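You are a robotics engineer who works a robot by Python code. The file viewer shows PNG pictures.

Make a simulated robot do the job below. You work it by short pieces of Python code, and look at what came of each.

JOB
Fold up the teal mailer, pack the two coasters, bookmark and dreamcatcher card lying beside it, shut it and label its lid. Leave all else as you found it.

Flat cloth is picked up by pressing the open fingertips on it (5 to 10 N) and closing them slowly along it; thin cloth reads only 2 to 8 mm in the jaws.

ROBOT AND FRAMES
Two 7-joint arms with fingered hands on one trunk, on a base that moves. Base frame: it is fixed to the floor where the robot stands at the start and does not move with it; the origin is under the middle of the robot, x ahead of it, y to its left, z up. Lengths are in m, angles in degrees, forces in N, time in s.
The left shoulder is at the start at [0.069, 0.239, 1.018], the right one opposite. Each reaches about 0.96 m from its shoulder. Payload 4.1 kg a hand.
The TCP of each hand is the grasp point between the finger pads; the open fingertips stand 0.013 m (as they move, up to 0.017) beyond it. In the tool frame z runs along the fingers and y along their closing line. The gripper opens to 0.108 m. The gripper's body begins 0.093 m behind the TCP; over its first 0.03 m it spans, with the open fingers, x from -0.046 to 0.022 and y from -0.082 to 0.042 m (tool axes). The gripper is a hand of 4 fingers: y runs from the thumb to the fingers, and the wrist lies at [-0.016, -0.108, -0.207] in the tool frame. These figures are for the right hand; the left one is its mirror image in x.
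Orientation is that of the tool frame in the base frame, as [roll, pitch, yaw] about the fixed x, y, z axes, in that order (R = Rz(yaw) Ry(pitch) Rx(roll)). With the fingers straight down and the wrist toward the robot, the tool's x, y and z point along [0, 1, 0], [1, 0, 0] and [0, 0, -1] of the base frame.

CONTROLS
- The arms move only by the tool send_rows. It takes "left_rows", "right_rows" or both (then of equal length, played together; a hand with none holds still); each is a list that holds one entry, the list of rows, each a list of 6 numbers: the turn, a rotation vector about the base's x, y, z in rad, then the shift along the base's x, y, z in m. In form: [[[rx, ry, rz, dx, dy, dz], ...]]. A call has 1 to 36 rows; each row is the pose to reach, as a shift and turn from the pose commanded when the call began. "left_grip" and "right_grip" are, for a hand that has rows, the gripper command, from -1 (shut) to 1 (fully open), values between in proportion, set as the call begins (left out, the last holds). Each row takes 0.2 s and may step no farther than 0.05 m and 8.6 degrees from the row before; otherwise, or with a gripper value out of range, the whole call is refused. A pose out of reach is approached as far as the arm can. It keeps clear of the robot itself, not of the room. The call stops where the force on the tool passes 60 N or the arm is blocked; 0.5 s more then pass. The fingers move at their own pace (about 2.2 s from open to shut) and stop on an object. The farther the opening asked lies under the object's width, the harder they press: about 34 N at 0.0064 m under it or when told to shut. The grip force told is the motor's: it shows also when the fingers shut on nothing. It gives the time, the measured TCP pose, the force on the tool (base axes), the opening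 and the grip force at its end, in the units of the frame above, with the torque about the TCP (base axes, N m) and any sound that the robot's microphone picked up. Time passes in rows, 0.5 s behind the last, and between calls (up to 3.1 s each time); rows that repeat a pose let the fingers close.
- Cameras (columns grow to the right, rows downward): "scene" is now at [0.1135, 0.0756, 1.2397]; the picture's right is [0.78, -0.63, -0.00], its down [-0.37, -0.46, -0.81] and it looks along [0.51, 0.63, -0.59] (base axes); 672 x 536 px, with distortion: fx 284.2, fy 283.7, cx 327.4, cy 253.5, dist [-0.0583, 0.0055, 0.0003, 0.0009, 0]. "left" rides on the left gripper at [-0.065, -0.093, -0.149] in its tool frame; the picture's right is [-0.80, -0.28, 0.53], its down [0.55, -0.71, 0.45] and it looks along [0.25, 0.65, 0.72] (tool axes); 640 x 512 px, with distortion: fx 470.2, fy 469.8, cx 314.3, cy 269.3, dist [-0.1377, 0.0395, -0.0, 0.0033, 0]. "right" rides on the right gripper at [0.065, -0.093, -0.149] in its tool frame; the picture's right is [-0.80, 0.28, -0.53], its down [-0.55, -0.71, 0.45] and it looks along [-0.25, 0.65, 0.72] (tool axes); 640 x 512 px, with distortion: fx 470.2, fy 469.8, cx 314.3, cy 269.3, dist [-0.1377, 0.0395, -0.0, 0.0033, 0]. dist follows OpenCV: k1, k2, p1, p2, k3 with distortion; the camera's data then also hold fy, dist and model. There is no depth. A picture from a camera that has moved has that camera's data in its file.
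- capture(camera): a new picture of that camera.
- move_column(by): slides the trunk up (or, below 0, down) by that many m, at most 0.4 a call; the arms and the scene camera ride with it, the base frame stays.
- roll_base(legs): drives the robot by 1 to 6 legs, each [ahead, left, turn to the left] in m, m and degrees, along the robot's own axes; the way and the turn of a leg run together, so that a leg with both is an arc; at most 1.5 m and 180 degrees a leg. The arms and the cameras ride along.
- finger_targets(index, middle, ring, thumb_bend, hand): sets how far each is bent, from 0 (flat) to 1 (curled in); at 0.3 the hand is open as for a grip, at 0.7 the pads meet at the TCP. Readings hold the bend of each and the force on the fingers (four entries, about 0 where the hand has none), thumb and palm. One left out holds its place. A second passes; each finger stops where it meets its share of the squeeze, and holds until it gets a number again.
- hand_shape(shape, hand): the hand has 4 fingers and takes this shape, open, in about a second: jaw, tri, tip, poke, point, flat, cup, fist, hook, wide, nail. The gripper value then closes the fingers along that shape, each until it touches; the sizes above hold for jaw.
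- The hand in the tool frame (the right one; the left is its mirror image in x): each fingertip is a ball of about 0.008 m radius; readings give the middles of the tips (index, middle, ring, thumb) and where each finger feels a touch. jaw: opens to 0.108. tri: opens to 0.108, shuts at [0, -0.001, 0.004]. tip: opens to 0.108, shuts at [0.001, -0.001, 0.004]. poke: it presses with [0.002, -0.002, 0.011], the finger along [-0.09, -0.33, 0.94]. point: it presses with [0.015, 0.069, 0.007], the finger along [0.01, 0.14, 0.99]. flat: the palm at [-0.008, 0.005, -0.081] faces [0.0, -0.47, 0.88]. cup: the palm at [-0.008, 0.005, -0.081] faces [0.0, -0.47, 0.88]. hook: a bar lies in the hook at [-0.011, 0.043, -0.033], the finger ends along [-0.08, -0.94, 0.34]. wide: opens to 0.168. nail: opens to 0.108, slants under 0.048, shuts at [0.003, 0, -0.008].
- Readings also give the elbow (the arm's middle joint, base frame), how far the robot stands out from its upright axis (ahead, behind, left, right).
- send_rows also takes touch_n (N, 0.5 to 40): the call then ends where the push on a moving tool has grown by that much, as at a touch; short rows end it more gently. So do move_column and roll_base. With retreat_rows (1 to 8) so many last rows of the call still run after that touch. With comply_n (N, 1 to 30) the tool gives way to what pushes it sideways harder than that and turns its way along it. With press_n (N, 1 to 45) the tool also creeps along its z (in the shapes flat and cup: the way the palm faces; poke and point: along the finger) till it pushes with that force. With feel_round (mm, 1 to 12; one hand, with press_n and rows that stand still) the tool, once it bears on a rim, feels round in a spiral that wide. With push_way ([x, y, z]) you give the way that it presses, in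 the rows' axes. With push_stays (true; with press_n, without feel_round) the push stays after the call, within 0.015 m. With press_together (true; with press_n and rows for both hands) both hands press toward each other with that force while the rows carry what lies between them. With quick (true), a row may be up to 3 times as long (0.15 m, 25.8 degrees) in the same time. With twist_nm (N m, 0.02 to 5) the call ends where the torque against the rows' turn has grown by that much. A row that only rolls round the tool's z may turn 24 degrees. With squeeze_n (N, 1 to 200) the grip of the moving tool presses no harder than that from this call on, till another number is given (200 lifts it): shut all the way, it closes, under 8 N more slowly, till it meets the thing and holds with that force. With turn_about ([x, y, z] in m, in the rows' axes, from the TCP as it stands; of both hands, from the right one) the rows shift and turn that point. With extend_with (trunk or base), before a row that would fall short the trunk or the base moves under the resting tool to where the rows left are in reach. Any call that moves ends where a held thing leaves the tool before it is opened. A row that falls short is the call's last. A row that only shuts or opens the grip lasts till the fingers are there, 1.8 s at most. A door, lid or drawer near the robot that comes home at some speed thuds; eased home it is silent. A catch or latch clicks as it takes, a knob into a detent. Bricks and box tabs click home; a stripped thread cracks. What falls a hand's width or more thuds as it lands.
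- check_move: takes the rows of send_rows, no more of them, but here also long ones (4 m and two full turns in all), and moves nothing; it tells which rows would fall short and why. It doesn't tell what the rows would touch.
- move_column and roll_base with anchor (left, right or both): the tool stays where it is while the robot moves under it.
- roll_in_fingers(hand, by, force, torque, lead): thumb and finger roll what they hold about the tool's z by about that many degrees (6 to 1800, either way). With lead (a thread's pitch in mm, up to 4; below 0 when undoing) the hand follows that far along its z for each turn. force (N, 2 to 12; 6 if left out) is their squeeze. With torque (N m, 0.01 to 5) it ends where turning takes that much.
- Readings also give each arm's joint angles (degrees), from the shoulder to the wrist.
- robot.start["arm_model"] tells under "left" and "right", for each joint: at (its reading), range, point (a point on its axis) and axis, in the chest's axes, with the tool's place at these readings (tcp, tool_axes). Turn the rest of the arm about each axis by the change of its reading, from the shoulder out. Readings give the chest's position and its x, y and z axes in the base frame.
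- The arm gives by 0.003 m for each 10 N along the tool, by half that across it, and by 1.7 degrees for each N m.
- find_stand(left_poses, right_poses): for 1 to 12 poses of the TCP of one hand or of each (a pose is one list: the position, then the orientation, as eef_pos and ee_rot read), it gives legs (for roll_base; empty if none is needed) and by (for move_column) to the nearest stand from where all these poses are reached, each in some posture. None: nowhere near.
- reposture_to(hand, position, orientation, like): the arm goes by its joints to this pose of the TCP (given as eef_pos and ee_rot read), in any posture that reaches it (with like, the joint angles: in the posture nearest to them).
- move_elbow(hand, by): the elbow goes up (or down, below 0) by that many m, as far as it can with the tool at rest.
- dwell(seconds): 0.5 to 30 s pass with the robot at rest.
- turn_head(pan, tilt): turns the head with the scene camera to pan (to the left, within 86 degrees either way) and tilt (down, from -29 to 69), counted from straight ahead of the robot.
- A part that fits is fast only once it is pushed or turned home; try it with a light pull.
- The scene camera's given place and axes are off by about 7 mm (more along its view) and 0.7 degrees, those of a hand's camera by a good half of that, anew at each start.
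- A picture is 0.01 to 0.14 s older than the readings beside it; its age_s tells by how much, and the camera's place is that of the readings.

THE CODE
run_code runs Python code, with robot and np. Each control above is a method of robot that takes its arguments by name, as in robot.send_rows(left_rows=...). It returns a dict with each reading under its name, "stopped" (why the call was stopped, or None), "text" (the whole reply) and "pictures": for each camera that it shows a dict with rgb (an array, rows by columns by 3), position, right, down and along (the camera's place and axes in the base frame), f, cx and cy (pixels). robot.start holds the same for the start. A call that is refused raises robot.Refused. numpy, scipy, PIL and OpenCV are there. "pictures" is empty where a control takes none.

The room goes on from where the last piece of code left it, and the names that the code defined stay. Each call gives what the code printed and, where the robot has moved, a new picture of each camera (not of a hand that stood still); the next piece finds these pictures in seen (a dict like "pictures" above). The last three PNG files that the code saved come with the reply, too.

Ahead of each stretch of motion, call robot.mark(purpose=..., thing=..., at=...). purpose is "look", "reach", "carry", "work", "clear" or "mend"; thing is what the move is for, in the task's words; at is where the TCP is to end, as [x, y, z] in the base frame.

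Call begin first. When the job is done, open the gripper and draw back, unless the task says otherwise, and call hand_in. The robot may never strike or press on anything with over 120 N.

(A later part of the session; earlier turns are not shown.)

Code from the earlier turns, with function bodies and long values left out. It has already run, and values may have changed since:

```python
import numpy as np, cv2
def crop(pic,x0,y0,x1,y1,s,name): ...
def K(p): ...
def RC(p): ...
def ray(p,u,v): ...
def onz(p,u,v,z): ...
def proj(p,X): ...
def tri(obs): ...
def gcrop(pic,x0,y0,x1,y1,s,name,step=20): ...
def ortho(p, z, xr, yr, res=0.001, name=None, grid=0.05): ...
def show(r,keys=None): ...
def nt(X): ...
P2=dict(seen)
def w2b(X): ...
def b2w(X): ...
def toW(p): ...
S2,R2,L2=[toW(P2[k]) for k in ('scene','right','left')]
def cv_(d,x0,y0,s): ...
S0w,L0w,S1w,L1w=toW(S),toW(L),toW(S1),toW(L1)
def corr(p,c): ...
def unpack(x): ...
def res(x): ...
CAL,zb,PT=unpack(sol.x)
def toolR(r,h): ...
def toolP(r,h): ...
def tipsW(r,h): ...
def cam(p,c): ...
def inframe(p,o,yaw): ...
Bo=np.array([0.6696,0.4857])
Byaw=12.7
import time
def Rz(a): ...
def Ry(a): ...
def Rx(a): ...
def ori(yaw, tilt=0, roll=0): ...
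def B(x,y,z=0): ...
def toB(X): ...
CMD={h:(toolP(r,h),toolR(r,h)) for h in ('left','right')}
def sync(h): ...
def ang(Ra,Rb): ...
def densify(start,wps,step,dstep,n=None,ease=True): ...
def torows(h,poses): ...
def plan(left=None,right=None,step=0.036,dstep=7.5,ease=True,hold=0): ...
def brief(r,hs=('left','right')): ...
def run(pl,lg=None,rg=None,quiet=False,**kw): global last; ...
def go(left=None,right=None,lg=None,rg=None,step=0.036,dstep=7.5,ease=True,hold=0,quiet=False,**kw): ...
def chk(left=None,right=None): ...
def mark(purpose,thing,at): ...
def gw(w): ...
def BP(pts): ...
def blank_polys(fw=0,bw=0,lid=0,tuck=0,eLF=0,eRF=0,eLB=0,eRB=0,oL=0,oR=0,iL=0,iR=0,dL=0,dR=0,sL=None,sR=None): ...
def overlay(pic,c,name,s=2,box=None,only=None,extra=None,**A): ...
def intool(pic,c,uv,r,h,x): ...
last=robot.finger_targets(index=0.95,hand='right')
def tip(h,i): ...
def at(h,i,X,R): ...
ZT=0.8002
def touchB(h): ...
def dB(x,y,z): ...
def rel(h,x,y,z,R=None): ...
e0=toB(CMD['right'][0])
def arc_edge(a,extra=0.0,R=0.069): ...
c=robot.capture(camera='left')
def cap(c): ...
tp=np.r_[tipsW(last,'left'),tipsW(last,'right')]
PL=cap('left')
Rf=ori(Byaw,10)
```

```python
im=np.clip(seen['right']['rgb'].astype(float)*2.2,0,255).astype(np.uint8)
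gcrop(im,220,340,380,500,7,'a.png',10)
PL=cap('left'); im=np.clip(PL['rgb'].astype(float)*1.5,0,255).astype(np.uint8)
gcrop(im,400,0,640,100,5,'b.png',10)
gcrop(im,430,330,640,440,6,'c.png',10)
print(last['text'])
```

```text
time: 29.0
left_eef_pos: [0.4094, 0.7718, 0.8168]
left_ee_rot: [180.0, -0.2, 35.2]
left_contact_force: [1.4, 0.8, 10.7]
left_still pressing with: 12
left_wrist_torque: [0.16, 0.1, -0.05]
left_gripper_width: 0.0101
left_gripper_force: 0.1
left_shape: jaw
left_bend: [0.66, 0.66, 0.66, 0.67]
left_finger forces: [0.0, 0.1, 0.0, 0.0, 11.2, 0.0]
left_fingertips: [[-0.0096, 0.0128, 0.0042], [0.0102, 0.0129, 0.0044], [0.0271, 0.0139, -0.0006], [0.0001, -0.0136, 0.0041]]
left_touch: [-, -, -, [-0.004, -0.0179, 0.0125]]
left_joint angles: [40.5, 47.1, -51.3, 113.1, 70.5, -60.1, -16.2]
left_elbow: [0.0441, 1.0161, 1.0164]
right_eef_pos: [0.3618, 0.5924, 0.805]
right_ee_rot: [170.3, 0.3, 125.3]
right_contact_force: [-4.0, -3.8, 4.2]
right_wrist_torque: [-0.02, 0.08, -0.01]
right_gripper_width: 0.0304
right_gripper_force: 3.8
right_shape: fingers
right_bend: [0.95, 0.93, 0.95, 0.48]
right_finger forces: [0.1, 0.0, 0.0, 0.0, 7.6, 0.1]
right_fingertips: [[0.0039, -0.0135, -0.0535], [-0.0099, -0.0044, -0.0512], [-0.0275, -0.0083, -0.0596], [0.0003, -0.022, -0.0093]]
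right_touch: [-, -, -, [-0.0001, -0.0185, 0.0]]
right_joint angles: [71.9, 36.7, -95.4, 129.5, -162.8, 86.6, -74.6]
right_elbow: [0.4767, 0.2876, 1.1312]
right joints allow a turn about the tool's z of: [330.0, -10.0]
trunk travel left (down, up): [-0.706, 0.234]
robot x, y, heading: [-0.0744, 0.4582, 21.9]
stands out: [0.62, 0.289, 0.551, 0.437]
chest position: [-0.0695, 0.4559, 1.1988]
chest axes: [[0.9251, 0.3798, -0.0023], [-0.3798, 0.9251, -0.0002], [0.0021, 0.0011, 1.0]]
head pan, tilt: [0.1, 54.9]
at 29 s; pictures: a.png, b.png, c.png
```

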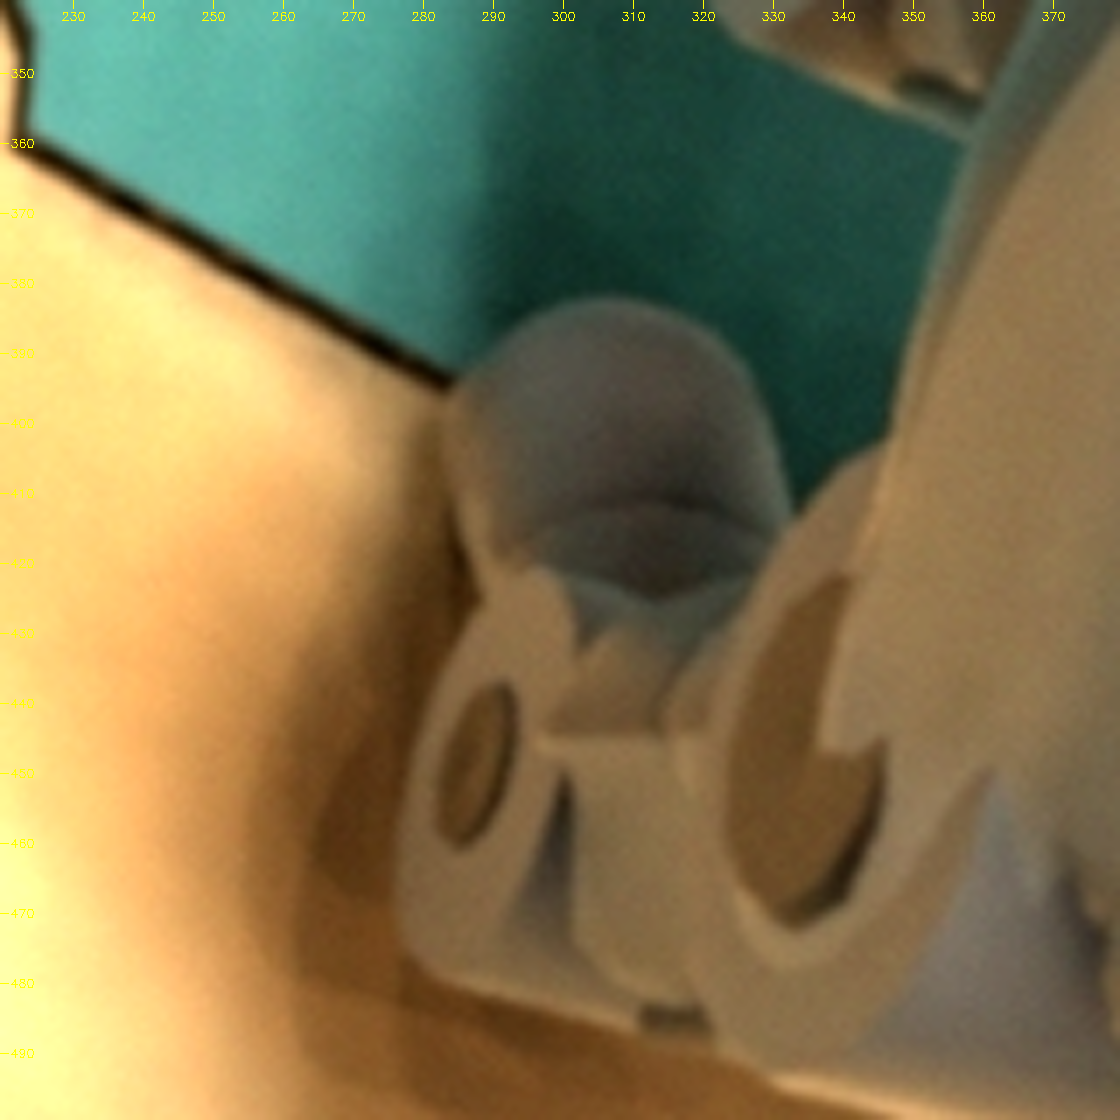

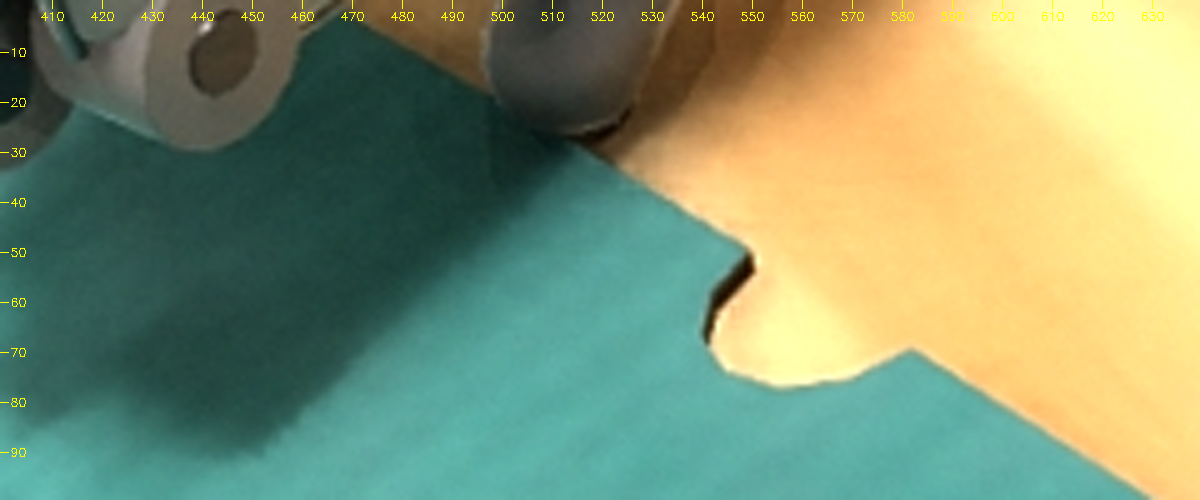

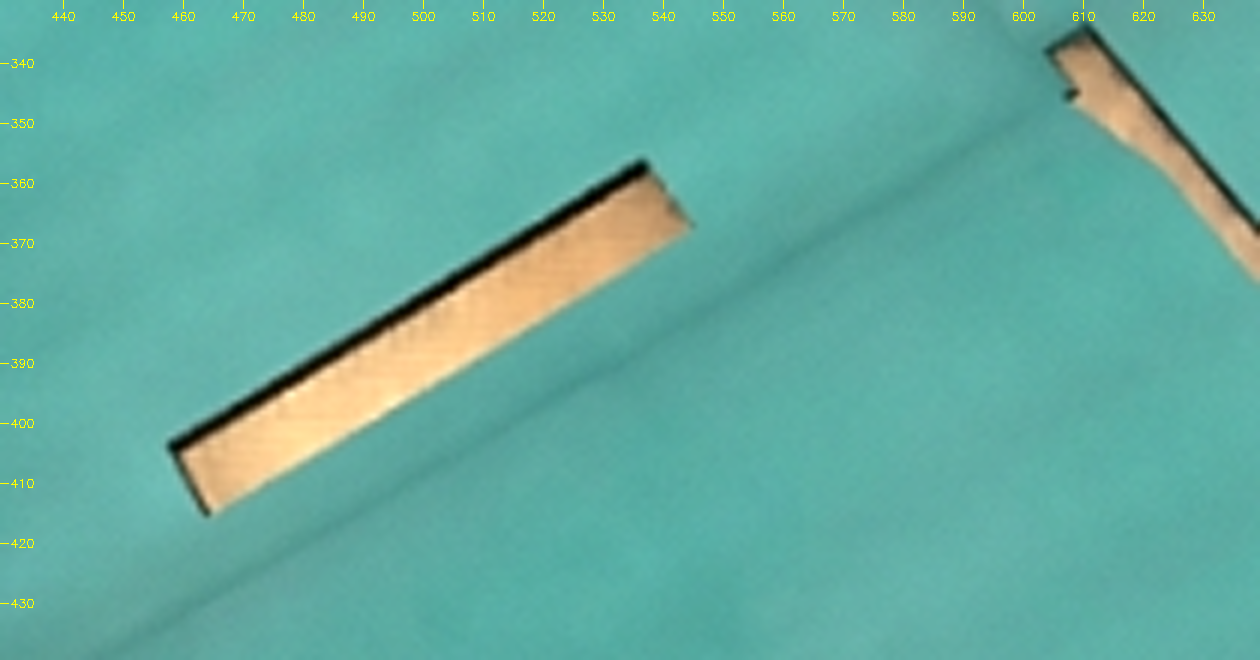

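```python
def way(x,y,z): return [float(v) for v in w2b(dB(x,y,z))]
mark('work','teal mailer: front wall',CMD['right'][0]+dB(0.002,0,0.014))
go(right=[rel('right',0.0015,0,0.014)],step=0.0025,ease=False,press_n=5,push_way=way(1,0,0))
print(touchB('right'),last.get('right_touch'),last['right_fingertips'][3])
```

```text
t 30.7 stopped: None
right B [-0.1174 -0.0493  0.0173] F_B [ 0.   0.2 -0.1] w 0.0297 gf 0.1 ff [0.0, 0.1, 0.0, 0.0, 0.1, 0.0] err [0. 0. 0.] 0.0
   tipsB [[-0.14, -0.0452, 0.0676], [-0.1307, -0.059, 0.067], [-0.136, -0.0766, 0.0746], [-0.14, -0.049, 0.0226]] q [73.2, 37.1, -94.3, 130.1, -161.2, 86.8, -74.9]
  * left_still pressing with 12
  * left_touch [None, None, None, [-0.0041, -0.0179, 0.0136]]
  * right joints allow a turn about the tool's z of [330.0, -160.0]
[] None [0.0003, -0.0213, -0.0091]
at 31 s; pictures: scene, right
```

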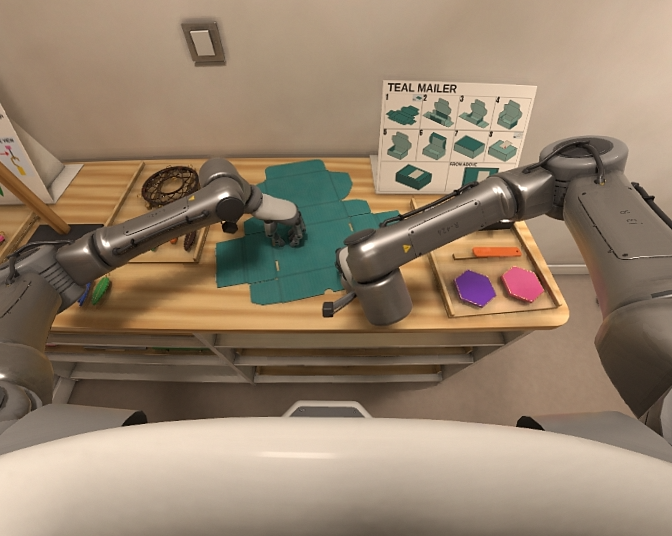

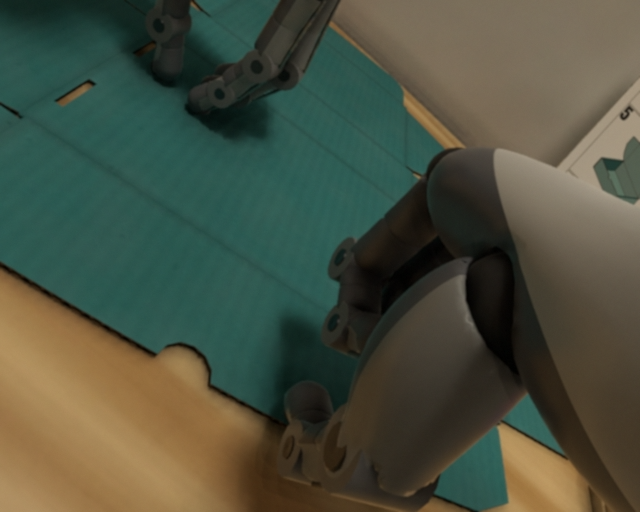

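```python
from scipy.optimize import minimize
def masks(pic):
    im=pic['rgb'].astype(float); R_,G_,B_=im[...,0],im[...,1],im[...,2]
    teal=(G_>1.25*R_+2)&(B_>1.08*R_+1)&(G_>22)
    wood=(R_>1.12*G_)&(G_>1.22*B_)&(R_>70)
    return teal,wood
def render(p,polys,pose,ss=2):
    h,w=p['rgb'].shape[:2]; m=np.zeros((h*ss,w*ss),np.uint8); M=RC(p)
    Rr_=Rz(pose[2]); o=np.array([pose[0],pose[1],ZT])
    for ph in (0,1):
      for k,pl in polys.items():
        if k.startswith('slot')!=(ph==1): continue
        if ph==1: continue
        X=pl@Rr_.T+o
        seg=np.concatenate([a+np.outer(np.linspace(0,1,6)[:-1],b-a) for a,b in zip(X,np.roll(X,-1,0))])
        c=(seg-p['position'])@M.T; c[:,2]=np.maximum(c[:,2],0.01)
        x=c[:,0]/c[:,2];y=c[:,1]/c[:,2];r2=np.minimum(x*x+y*y,1.6 if p['f']>400 else 4)
        k1,k2,p1,p2,_=p['dist']; rad=1+k1*r2+k2*r2*r2
        xc,yc=np.clip(x,-2,2),np.clip(y,-2,2)
        u=p['f']*(x*rad+2*p1*xc*yc+p2*(r2+2*xc*xc))+p['cx'];v=p['fy']*(y*rad+p1*(r2+2*yc*yc)+2*p2*xc*yc)+p['cy']
        uv=np.clip((np.c_[u,v]+.5)*ss-.5,-2e4,2e4)
        cv2.fillPoly(m,[np.round(uv*16).astype(np.int32)],255,cv2.LINE_AA,4)
    return cv2.resize(m,(w,h),interpolation=cv2.INTER_AREA).astype(np.float32)/255
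ANG={}
def fit(pics,keys=(),pose=True,setit=True,init=None,dz=False):
    global Bo,Byaw
    A=dict(ANG); A.update(init or {})
    ps=[]
    m0=None
    for c,pic in pics.items():
        p=cam(pic,c.rstrip('0123456789')); t,w=masks(pic)
        near=cv2.dilate((render(p,blank_polys(**A),[Bo[0],Bo[1],Byaw])>0).astype(np.uint8),np.ones((41,41) if c.startswith('scene') else (101,101),np.uint8))>0
        ps.append((p,(t&near).astype(np.float32),w.astype(np.float32),3.0 if c.startswith('scene') else 1.0))
    def un(x):
        po=[Bo[0]+x[0]*.001,Bo[1]+x[1]*.001,Byaw+x[2]*.3] if pose else [Bo[0],Bo[1],Byaw]
        a=dict(A); 
        for i,k in enumerate(keys): a[k]=A.get(k,0)+x[(3 if pose else 0)+i]*1.5
        return po,a
    def cost(x):
        po,a=un(x); pl=blank_polys(**a); s=0
        for p,t,w,g in ps:
            m=render(p,pl,po); s+=g*((t*(1-m)).sum()+(w*m).sum())
        return float(s)
    n=(3 if pose else 0)+len(keys)
    x=np.zeros(n)
    for sc in (4,1.5):
        o=minimize(cost,x,method='Nelder-Mead',options=dict(initial_simplex=np.r_[[x],x+np.eye(n)*sc],xatol=0.1,fatol=1,maxfev=120*n)); x=o.x
    po,a=un(x); print('fit',np.round(po,4),{k:round(a[k],1) for k in keys},'cost',round(cost(np.zeros(n))),'->',round(o.fun))
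    if setit:
        Bo=np.array(po[:2]);Byaw=po[2];ANG.update(a)
    return po,a
def allpics(): return {c:cap(c) for c in ('scene','left','right')}
PP=allpics()
t0=time.time()
for c in PP: fit({c:PP[c]},setit=False)
fit(PP,['fw']); print(time.time()-t0)
overlay(PP['right'],'right','a.png',**ANG); overlay(PP['left'],'left','b.png',**ANG)
```

```text
fit [ 0.6723  0.4848 14.4309] {} cost 3077 -> 2426
fit [ 0.6726  0.4827 14.1026] {} cost 7062 -> 5322
fit [ 0.6734  0.4835 13.9478] {} cost 4570 -> 2264
fit [ 0.6724  0.4841 14.1815] {'fw': np.float64(0.8)} cost 14710 -> 10106
7.784906625747681
at 31 s; pictures: a.png, b.png
```

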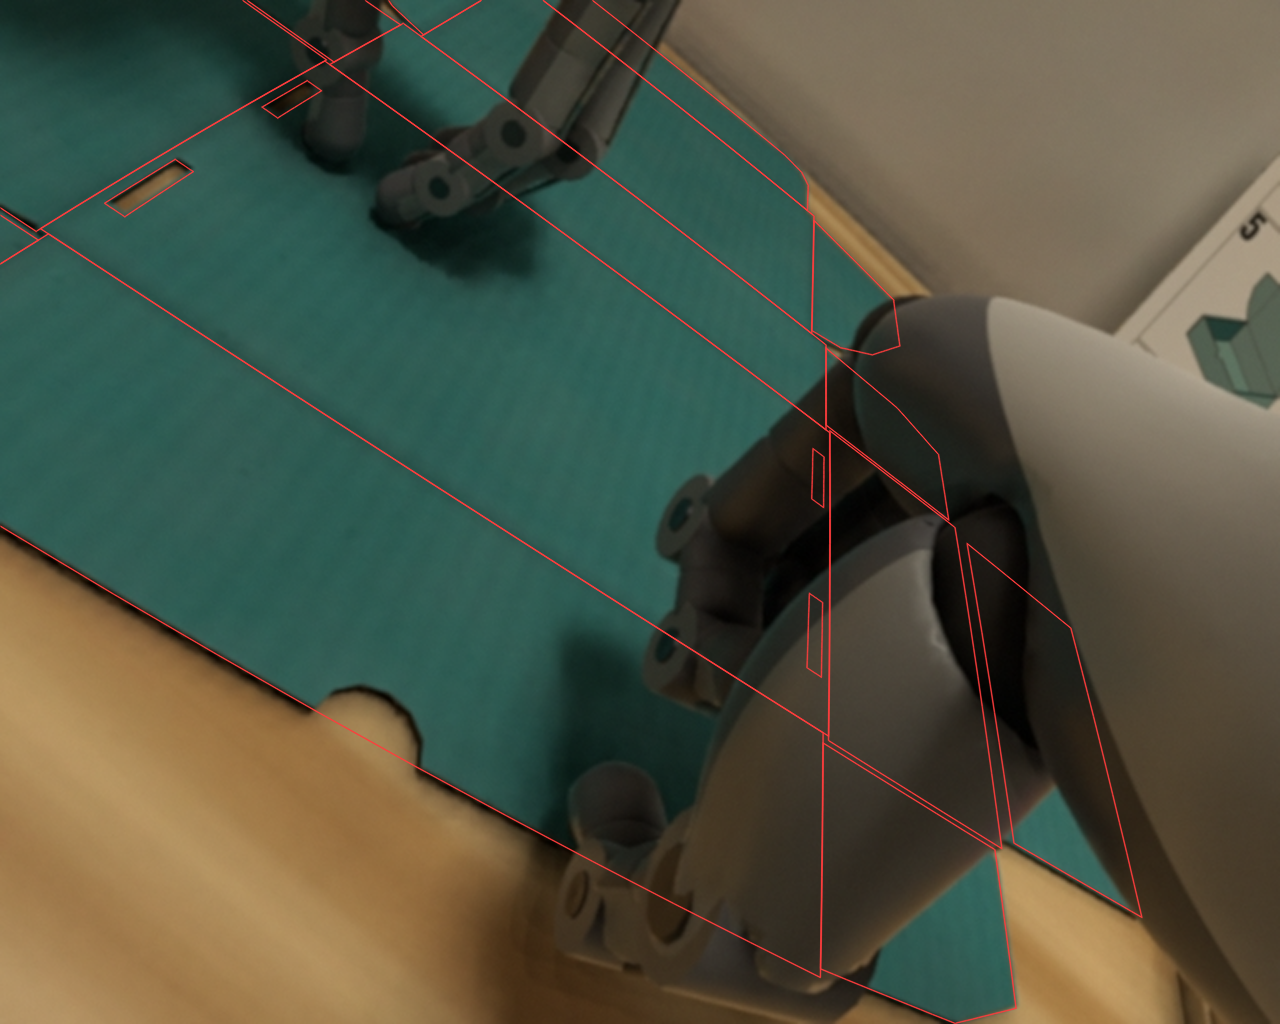

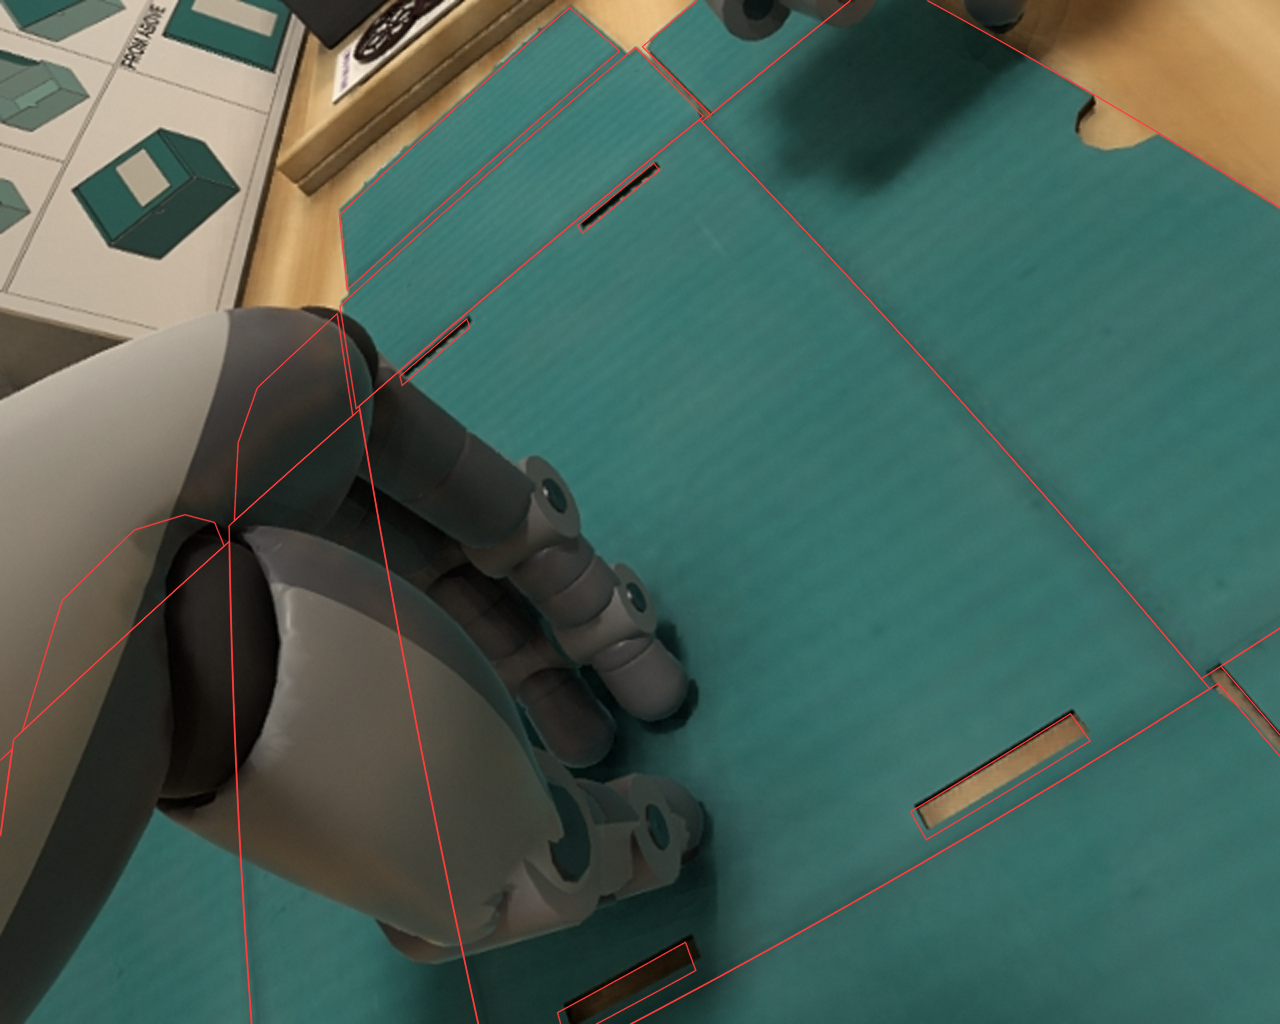

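```python
ANG['fw']=0
mark('mend','teal mailer: front wall',B(-0.122,0.025,0.001))
Rf=ori(Byaw,2)
go(right=[at('right',3,B(-0.150,0.01,0.021),Rf),at('right',3,B(-0.152,0.025,0.014),Rf),at('right',3,B(-0.152,0.025,0.0075),Rf)],step=0.02,ease=False,hold=1)
print(touchB('right'),last.get('right_touch'),last['right_fingertips'][3])
go(right=[rel('right',0.010,0,0)],step=0.002,ease=False,hold=1)
print(touchB('right'),last.get('right_touch'),last['right_fingertips'][3])
PL=cap('left'); im=np.clip(PL['rgb'].astype(float)*1.5,0,255).astype(np.uint8)
gcrop(im,500,0,640,140,7,'b.png',10)
```

```text
t 32.1 stopped: None
right B [-0.1294  0.0245  0.0002] F_B [-0.2 -0.6  3.1] w 0.029 gf 1.7 ff [0.0, 0.2, 0.0, 0.0, 3.2, 0.0] err [1.  0.  1.1] 0.1
   tipsB [[-0.1449, 0.0283, 0.0532], [-0.1357, 0.0145, 0.0512], [-0.1399, -0.0031, 0.0594], [-0.1494, 0.0243, 0.009]] q [73.6, 27.0, -91.5, 121.7, -151.3, 85.9, -77.3]
  * left_still pressing with 12
  * left_touch [None, None, None, [-0.0037, -0.0172, 0.0124]]
  * right_touch [None, None, None, [0.0053, -0.0172, 0.0002]]
  * right joints allow a turn about the tool's z of [90.0, -160.0]
[None, None, None, [-0.1466, 0.0298, -0.0006]] [None, None, None, [0.0053, -0.0172, 0.0002]] [-0.0001, -0.0196, -0.0095]
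t 33.5 stopped: None
right B [-0.1236  0.025   0.0027] F_B [-8.6 -1.1  9.9] w 0.0306 gf 7.5 ff [0.0, 0.0, 0.0, 0.0, 14.4, 0.0] err [-3.2 -0.5  3.6] 0.3
   tipsB [[-0.1387, 0.0288, 0.0558], [-0.1295, 0.015, 0.0537], [-0.1336, -0.0026, 0.062], [-0.146, 0.0254, 0.01]] q [74.0, 27.2, -91.1, 120.3, -150.3, 84.4, -78.2]
  * left_still pressing with 12
  * left_touch [None, None, None, [-0.0038, -0.018, 0.013]]
  * right_touch [None, None, None, [0.0009, -0.0191, 0.0002]]
  * right joints allow a turn about the tool's z of [90.0, -160.0]
[None, None, None, [-0.1427, 0.0259, 0.0019]] [None, None, None, [0.0009, -0.0191, 0.0002]] [0.0004, -0.0221, -0.008]
at 34 s; pictures: scene, right, b.png
```

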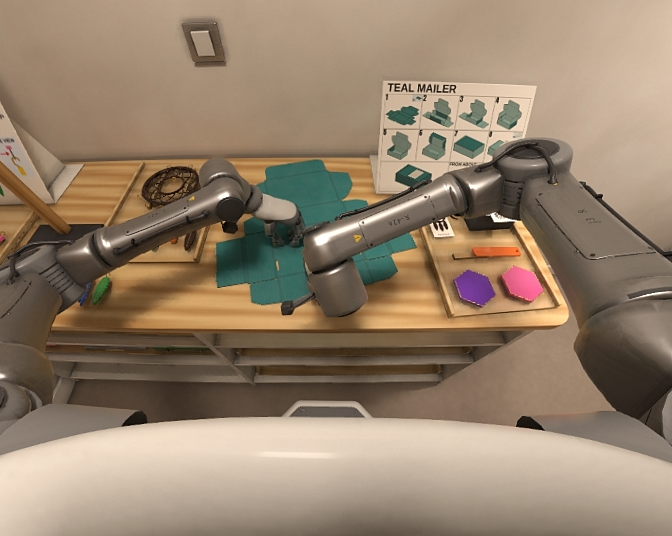

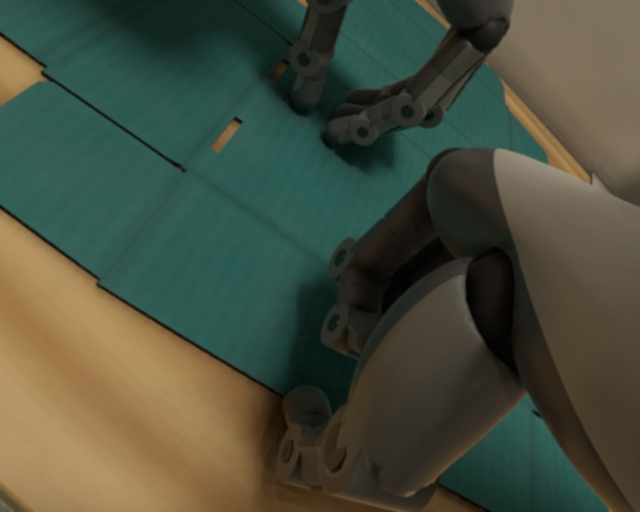

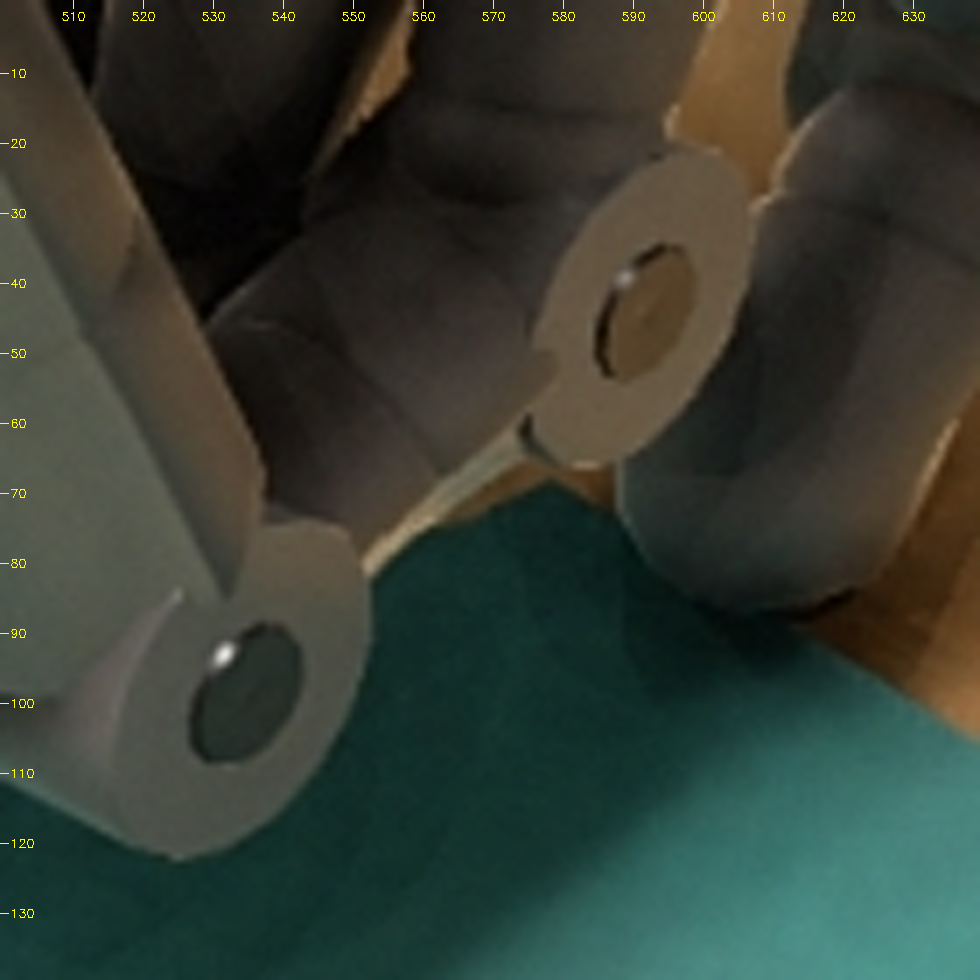

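```python
e0=toB(CMD['right'][0])+[0,0,0.003]
mark('work','teal mailer: front wall',B(*(e0+arc_edge(14))))
go(right=[(B(*(e0+arc_edge(a))),None) for a in (2,8,14)],step=0.008,ease=False)
print(touchB('right'),last.get('right_touch'),last['right_fingertips'][3])
PL=cap('left'); im=np.clip(PL['rgb'].astype(float)*1.5,0,255).astype(np.uint8)
gcrop(im,500,0,640,140,7,'b.png',10)
```

```text
t 34.6 stopped: None
right B [-0.1172  0.0225  0.0203] F_B [-0.7  0.6 -1. ] w 0.0302 gf 0.0 ff [0.0, 0.0, 0.0, 0.0, 0.1, 0.1] err [ 1.7 -1.9  1.5] 0.2
   tipsB [[-0.1327, 0.0264, 0.0732], [-0.1235, 0.0126, 0.0713], [-0.1278, -0.005, 0.0795], [-0.1388, 0.0228, 0.0293]] q [75.7, 28.0, -89.8, 121.4, -148.5, 85.1, -78.4]
  * left_still pressing with 12
  * left_touch [[-0.013, 0.0136, 0.0137], None, None, [-0.0038, -0.0182, 0.0127]]
  * right joints allow a turn about the tool's z of [90.0, -160.0]
[] None [0.0003, -0.0213, -0.0098]
at 35 s; pictures: scene, right, b.png
```

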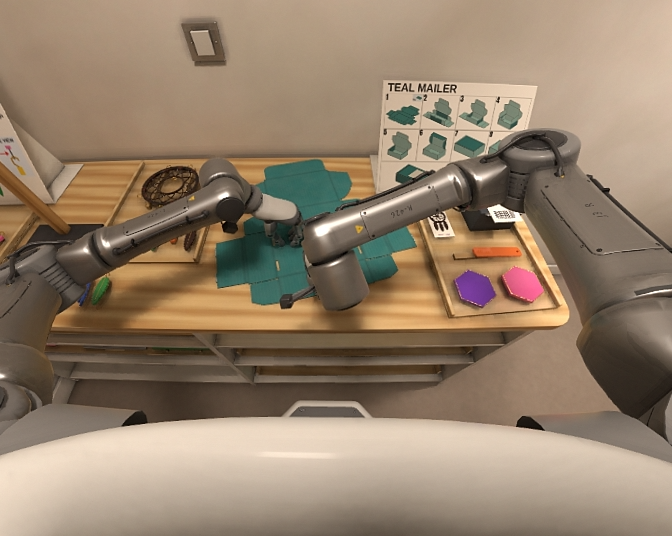

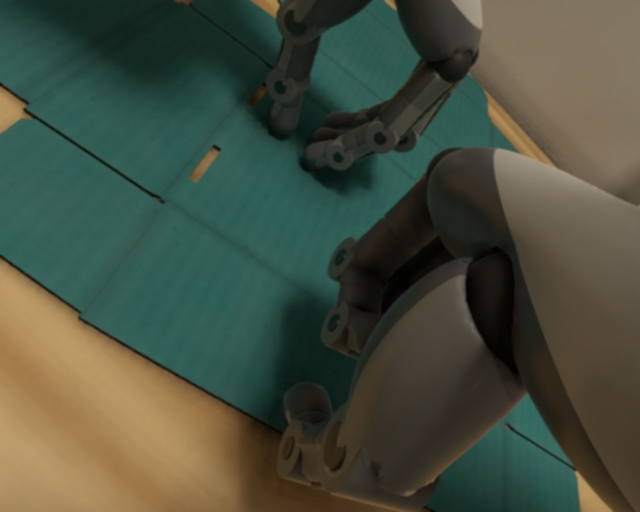

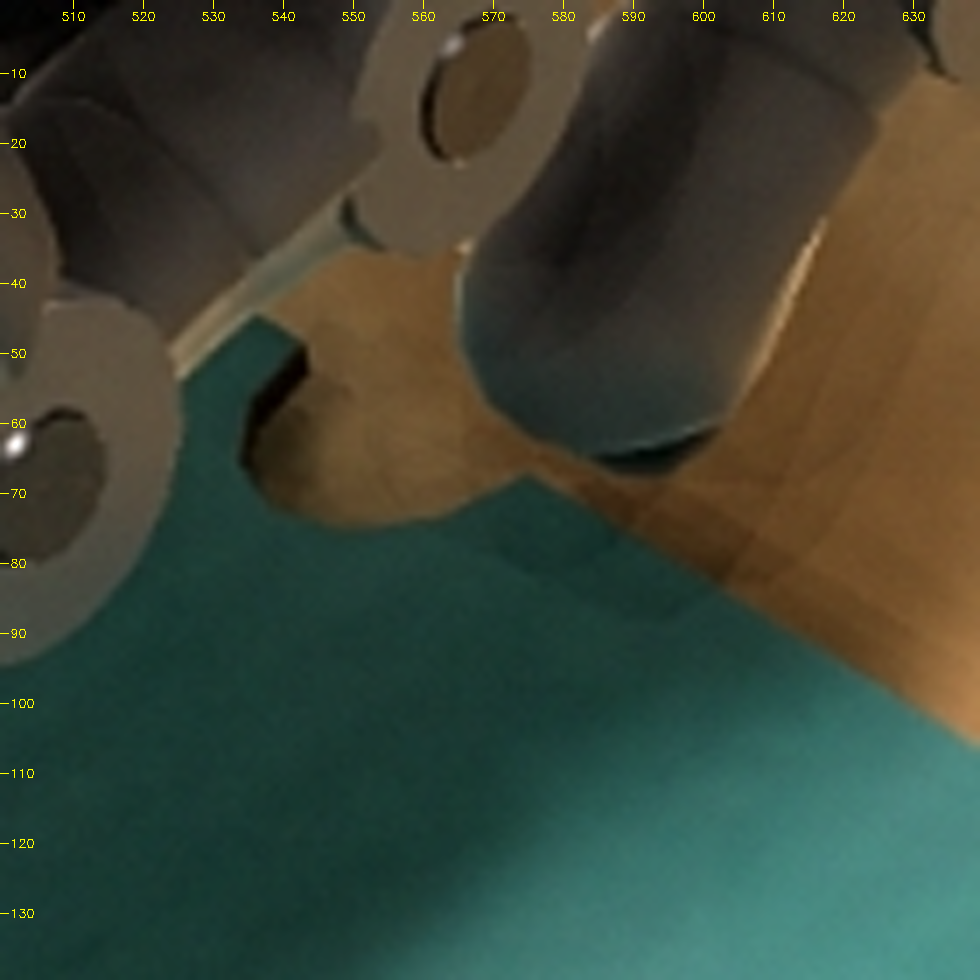

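```python
PP=allpics(); fit(PP)
ortho(corr(S2,CAL['scene']),ZT,(0.38,0.9),(-0.15,1.1),0.0009,'a.png')
gcrop(P2['scene'],230,300,430,360,6,'b.png',10)
for nm,p in (('S2',corr(S2,CAL['scene'])),('S1',corr(S1w,CAL['scene'])),('S0',corr(S0w,CAL['scene']))):
    im=ortho(p,ZT,(0.40,0.50),(0.1,0.7),0.001,None,0).astype(float)
    for j in (50,200,350,500):
        col=im[:,j-20:j+20].mean((1,2)); g=np.diff(col); print(nm,round(0.7-j*.001,2),round(0.5-(np.argmin(g)+.5)*.001,4),end=' | ')
    print()
```

```text
fit [ 0.6733  0.4853 14.6286] {} cost 21311 -> 20515
S2 0.65 0.4415 | S2 0.5 0.4445 | S2 0.35 0.4465 | S2 0.2 0.4485 | 
S1 0.65 0.4995 | S1 0.5 0.4435 | S1 0.35 0.4455 | S1 0.2 0.4485 | 
S0 0.65 0.4395 | S0 0.5 0.4425 | S0 0.35 0.4445 | S0 0.2 0.4465 |
at 35 s; pictures: a.png, b.png
```

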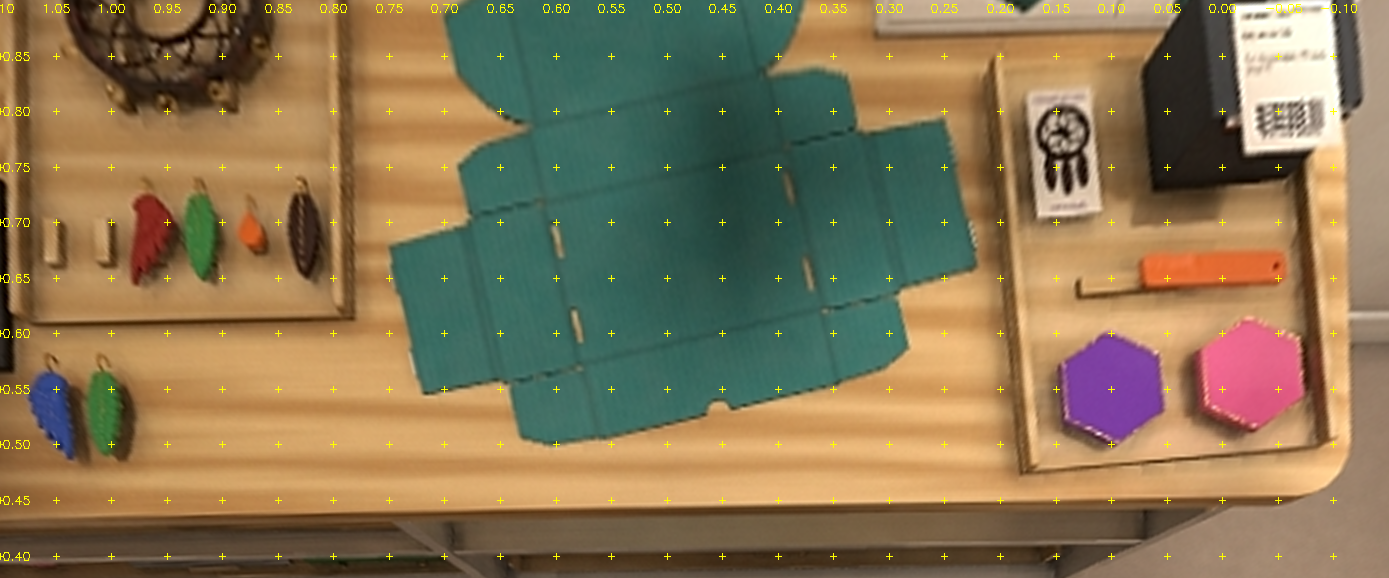

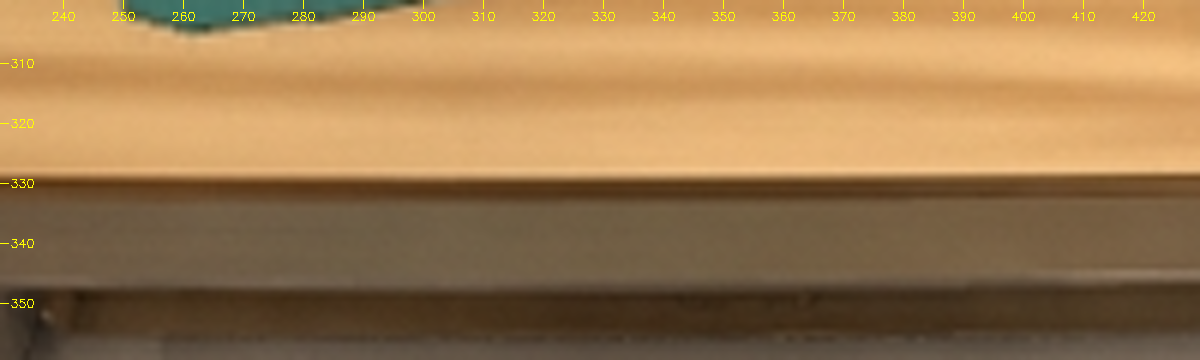

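```python
mark('reach','teal mailer: base',B(0.02,0.085,0.014))
go(left=[(B(0.018,0.075,0.032),None),(B(0.02,0.085,0.032),ori(Byaw-90,1))],right=[(B(-0.15,-0.06,0.06),None)],lg=1.0,step=0.02,hold=3)
go(left=[(B(0.02,0.085,0.011),None)],step=0.005,ease=False,touch_n=3,quiet=True)
go(left=[rel('left',0,0,0)],hold=3,press_n=9,push_stays=True)
print(touchB('left'),last['left_fingertips'])
```

```text
t 36.7 stopped: None
left B [0.0193 0.085  0.0253] F_B [0.2 0.2 0.2] w 0.105 gf 0.1 ff [0.0, 0.0, 0.0, 0.1, 0.0, 0.1] err [-0.7 -0.2 -6.7] 0.3
   tipsB [[0.0109, 0.0289, 0.0217], [0.0289, 0.024, 0.0224], [0.0471, 0.0229, 0.0249], [0.026, 0.1457, 0.0218]] q [39.2, 49.8, -49.4, 115.3, 71.8, -59.4, -15.3]
right B [-0.1478 -0.0604  0.0595] F_B [-0.1 -0.8  0.2] w 0.0302 gf 0.1 ff [0.0, 0.1, 0.0, 0.0, 0.1, 0.0] err [ 2.3  0.2 -0.5] 0.2
   tipsB [[-0.1633, -0.0565, 0.1124], [-0.1542, -0.0704, 0.1105], [-0.1586, -0.0879, 0.1187], [-0.1694, -0.06, 0.0685]] q [78.1, 43.7, -90.3, 134.5, -146.5, 82.4, -78.9]
  * left_mean force [-0.09, -0.21, 0.0]
  * right_mean force [-0.22, 0.06, 0.22]
  * left joints allow a turn about the tool's z of [180.0, -110.0]
  * right joints allow a turn about the tool's z of [300.0, -160.0]
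t 39.5 stopped: None
left B [0.0195 0.0858 0.0134] F_B [-0.6  2.2  9.7] w 0.1048 gf 0.1 ff [0.1, 7.3, 0.0, 0.0, 1.9, 0.1] err [0. 0. 0.] 0.0
   tipsB [[0.012, 0.0235, 0.0117], [0.0291, 0.0242, 0.0121], [0.0476, 0.0238, 0.0138], [0.0261, 0.1465, 0.0093]] q [37.9, 49.2, -49.7, 114.3, 70.6, -57.8, -16.2]
  * left_mean force [-1.29, 0.37, 7.43]
  * left_still pressing with 9
  * left_touch [None, [0.0121, 0.0641, 0.0126], None, [0.0069, -0.0625, 0.0088]]
  * right_mean force [0.47, -0.03, 0.21]
  * left joints allow a turn about the tool's z of [180.0, -130.0]
[None, [0.0317, 0.0214, 0.0027], None, [0.0264, 0.1481, 0.0027]] [[-0.0076, 0.0623, 0.0035], [0.0095, 0.0616, 0.0031], [0.028, 0.0621, 0.0014], [0.0066, -0.0607, 0.0023]]
at 39 s; pictures: scene, right, left
```

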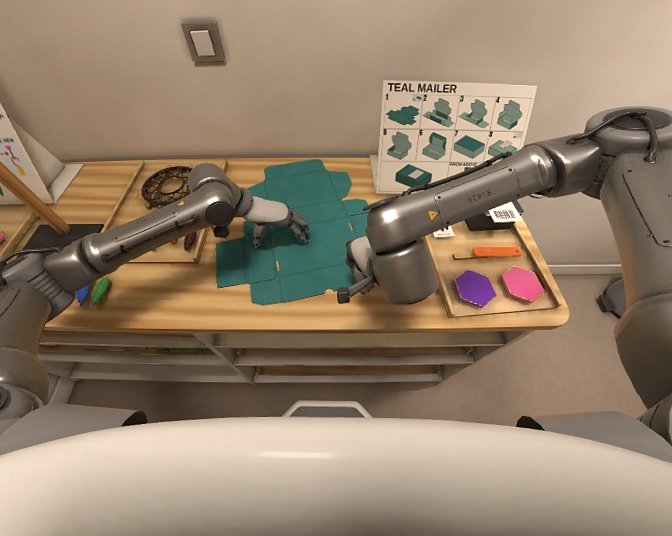

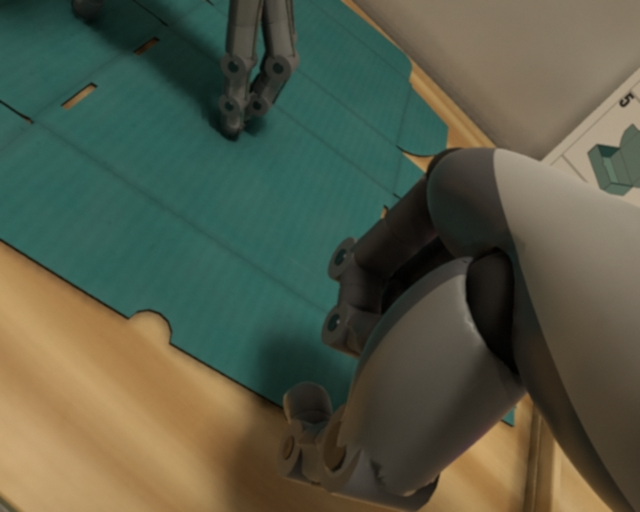

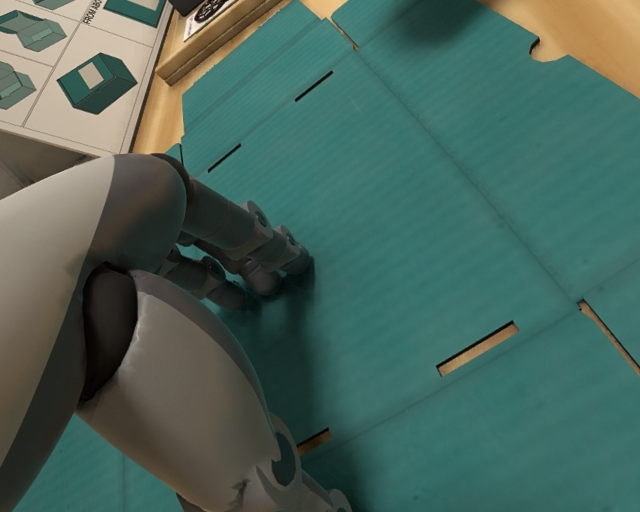

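```python
def sync(h):
    R=toolR(last,h); F=b2w(last.get(h+'_mean force',last[h+'_contact_force']))
    Ft=R.T@F; d=R@(Ft*np.array([.00015,.00015,.0003]))
    CMD[h]=(toolP(last,h)-d,R)
def carry(h,o,yaw,extra=np.eye(3)):
    p,R=CMD[h]; Q=Rz(yaw-Byaw)
    return (np.r_[o,ZT]+Q@(p-np.r_[Bo,ZT]),Q@R@extra)
sync('left')
w=carry('left',(0.629,0.50),0.9,Rx(-0.0))
w=(w[0],ori(0.9-90,2.0))
mark('carry','teal mailer',w[0])
go(left=[w],step=0.01,dstep=2.5,press_n=9,push_stays=True,push_way=[0,0,-1])
Bo=np.array([0.629,0.50]);Byaw=0.9
PP=allpics(); fit(PP); print(touchB('left'))
```

```text
t 41.3 stopped: None
left B [0.0004 0.1013 0.0151] F_B [ 1.5 -2.9  9.3] w 0.102 gf 0.0 ff [0.0, 4.0, 0.0, 0.1, 6.1, 0.1] err [ 0.3 -0.3  2.8] 0.0
   tipsB [[-0.0226, 0.0452, 0.0121], [-0.0051, 0.0384, 0.0125], [0.013, 0.0344, 0.0151], [0.0203, 0.1544, 0.0123]] q [39.7, 51.6, -50.2, 114.2, 82.4, -60.8, -32.6]
  * left_still pressing with 9
  * left_touch [None, [0.0115, 0.0635, 0.0132], None, [0.0034, -0.0625, 0.0098]]
  * left joints allow a turn about the tool's z of [170.0, -140.0]
fit [ 0.6704  0.4904 14.358 ] {} cost 85964 -> 14247
[None, [-0.002, 0.031, 0.0033], None, [0.0193, 0.1555, 0.004]]
at 41 s; pictures: scene, left
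```

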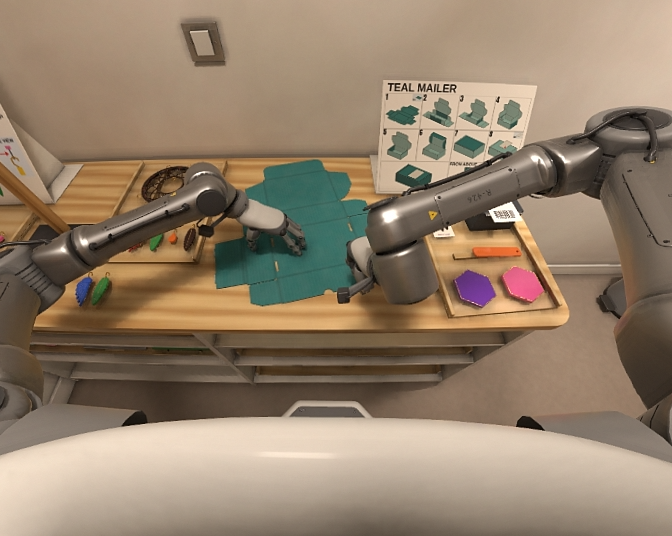

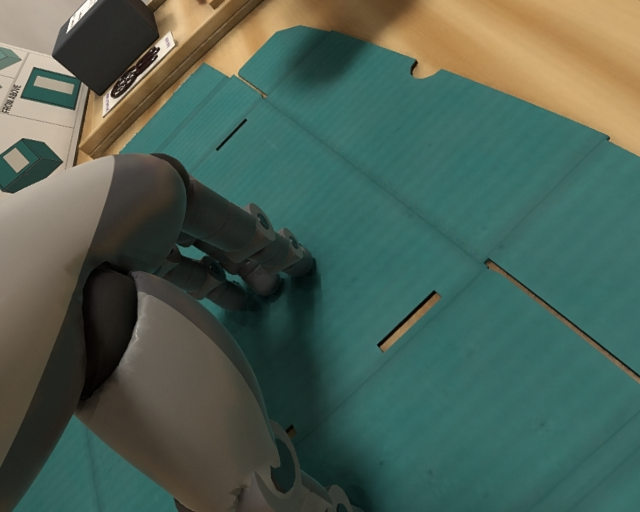

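```python
mark('mend','teal mailer: base',B(0.02,0.10,-0.005))
last=robot.hand_shape(shape='wide',hand='left'); print(last['left_fingertips'],last['left_bend'],last['left_contact_force'])
sync('left')
tp=np.array(last['left_fingertips']); 
tl=np.degrees(np.arctan2(tp[:2,2].mean()-tp[3,2],tp[:2,1].mean()-tp[3,1])); print('tilt',tl)
Rl=ori(Byaw-90,tl)
mid=(tp[:2].mean(0)+tp[3])/2
go(left=[(B(0.022,0.10,0.017)-Rl@mid,Rl)],step=0.015,quiet=True)
go(left=[rel('left',0,0,-0.012)],step=0.004,ease=False,touch_n=3)
go(left=[rel('left',0,0,0)],hold=2,press_n=9,push_stays=True,push_way=[0,0,-1])
print(touchB('left'),last['left_fingertips'])
```

```text
[[-0.0091, 0.0892, -0.0174], [0.01, 0.0919, -0.0172], [0.0277, 0.0893, -0.0198], [0.0096, -0.0905, -0.0155]] [0.13, 0.14, 0.13, 0.0] [0.0, 1.4, 0.2]
tilt -0.5696161576200123
t 44.6 stopped: stopped in row 3 (left hand): the force on the tool changed by as much as was asked; the commanded pose now lies on the row's line, as far along as the tool got
left B [ 0.0169  0.0998 -0.0067] F_B [-0.7 -0.6  0.6] w 0.1677 gf 0.2 ff [0.1, 0.0, 0.0, 0.1, 1.1, 0.0] err [-0.1 -0.1  0.2] 0.0
   tipsB [[0.0078, 0.0087, 0.0107], [0.0266, 0.0075, 0.0108], [0.0452, 0.0077, 0.015], [0.0274, 0.1897, 0.0106]] q [36.4, 50.6, -51.0, 114.4, 69.5, -57.5, -17.7]
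  * left_touch [None, None, None, [0.0097, -0.0897, -0.009]]
  * left joints allow a turn about the tool's z of [180.0, -130.0]
  * stopped in row 3 (left hand) the force on the tool changed by as much as was asked; the commanded pose now lies on the row's line, as far along as the tool got
t 45.5 stopped: None
left B [ 0.0176  0.0996 -0.009 ] F_B [-0.5  1.5  9. ] w 0.1681 gf 0.0 ff [0.1, 3.3, 0.1, 0.0, 5.2, 0.1] err [-0.1  0.1  1.9] 0.0
   tipsB [[0.0082, 0.0086, 0.0087], [0.027, 0.0074, 0.0089], [0.0457, 0.0076, 0.0132], [0.0287, 0.1909, 0.0086]] q [36.3, 50.4, -51.1, 114.1, 69.2, -57.2, -17.8]
  * left_mean force [-0.89, 0.43, 6.21]
  * left_still pressing with 9
  * left_touch [None, [0.0078, 0.0972, -0.0115], None, [0.0101, -0.0906, -0.0101]]
  * right_mean force [0.06, -0.07, -0.2]
  * left joints allow a turn about the tool's z of [180.0, -130.0]
[None, [0.0252, 0.0024, 0.0019], None, [0.0277, 0.1902, 0.0018]] [[-0.0091, 0.0909, -0.0184], [0.0097, 0.0921, -0.0184], [0.0284, 0.0919, -0.0225], [0.0112, -0.0914, -0.0168]]
at 46 s; pictures: scene, left
```

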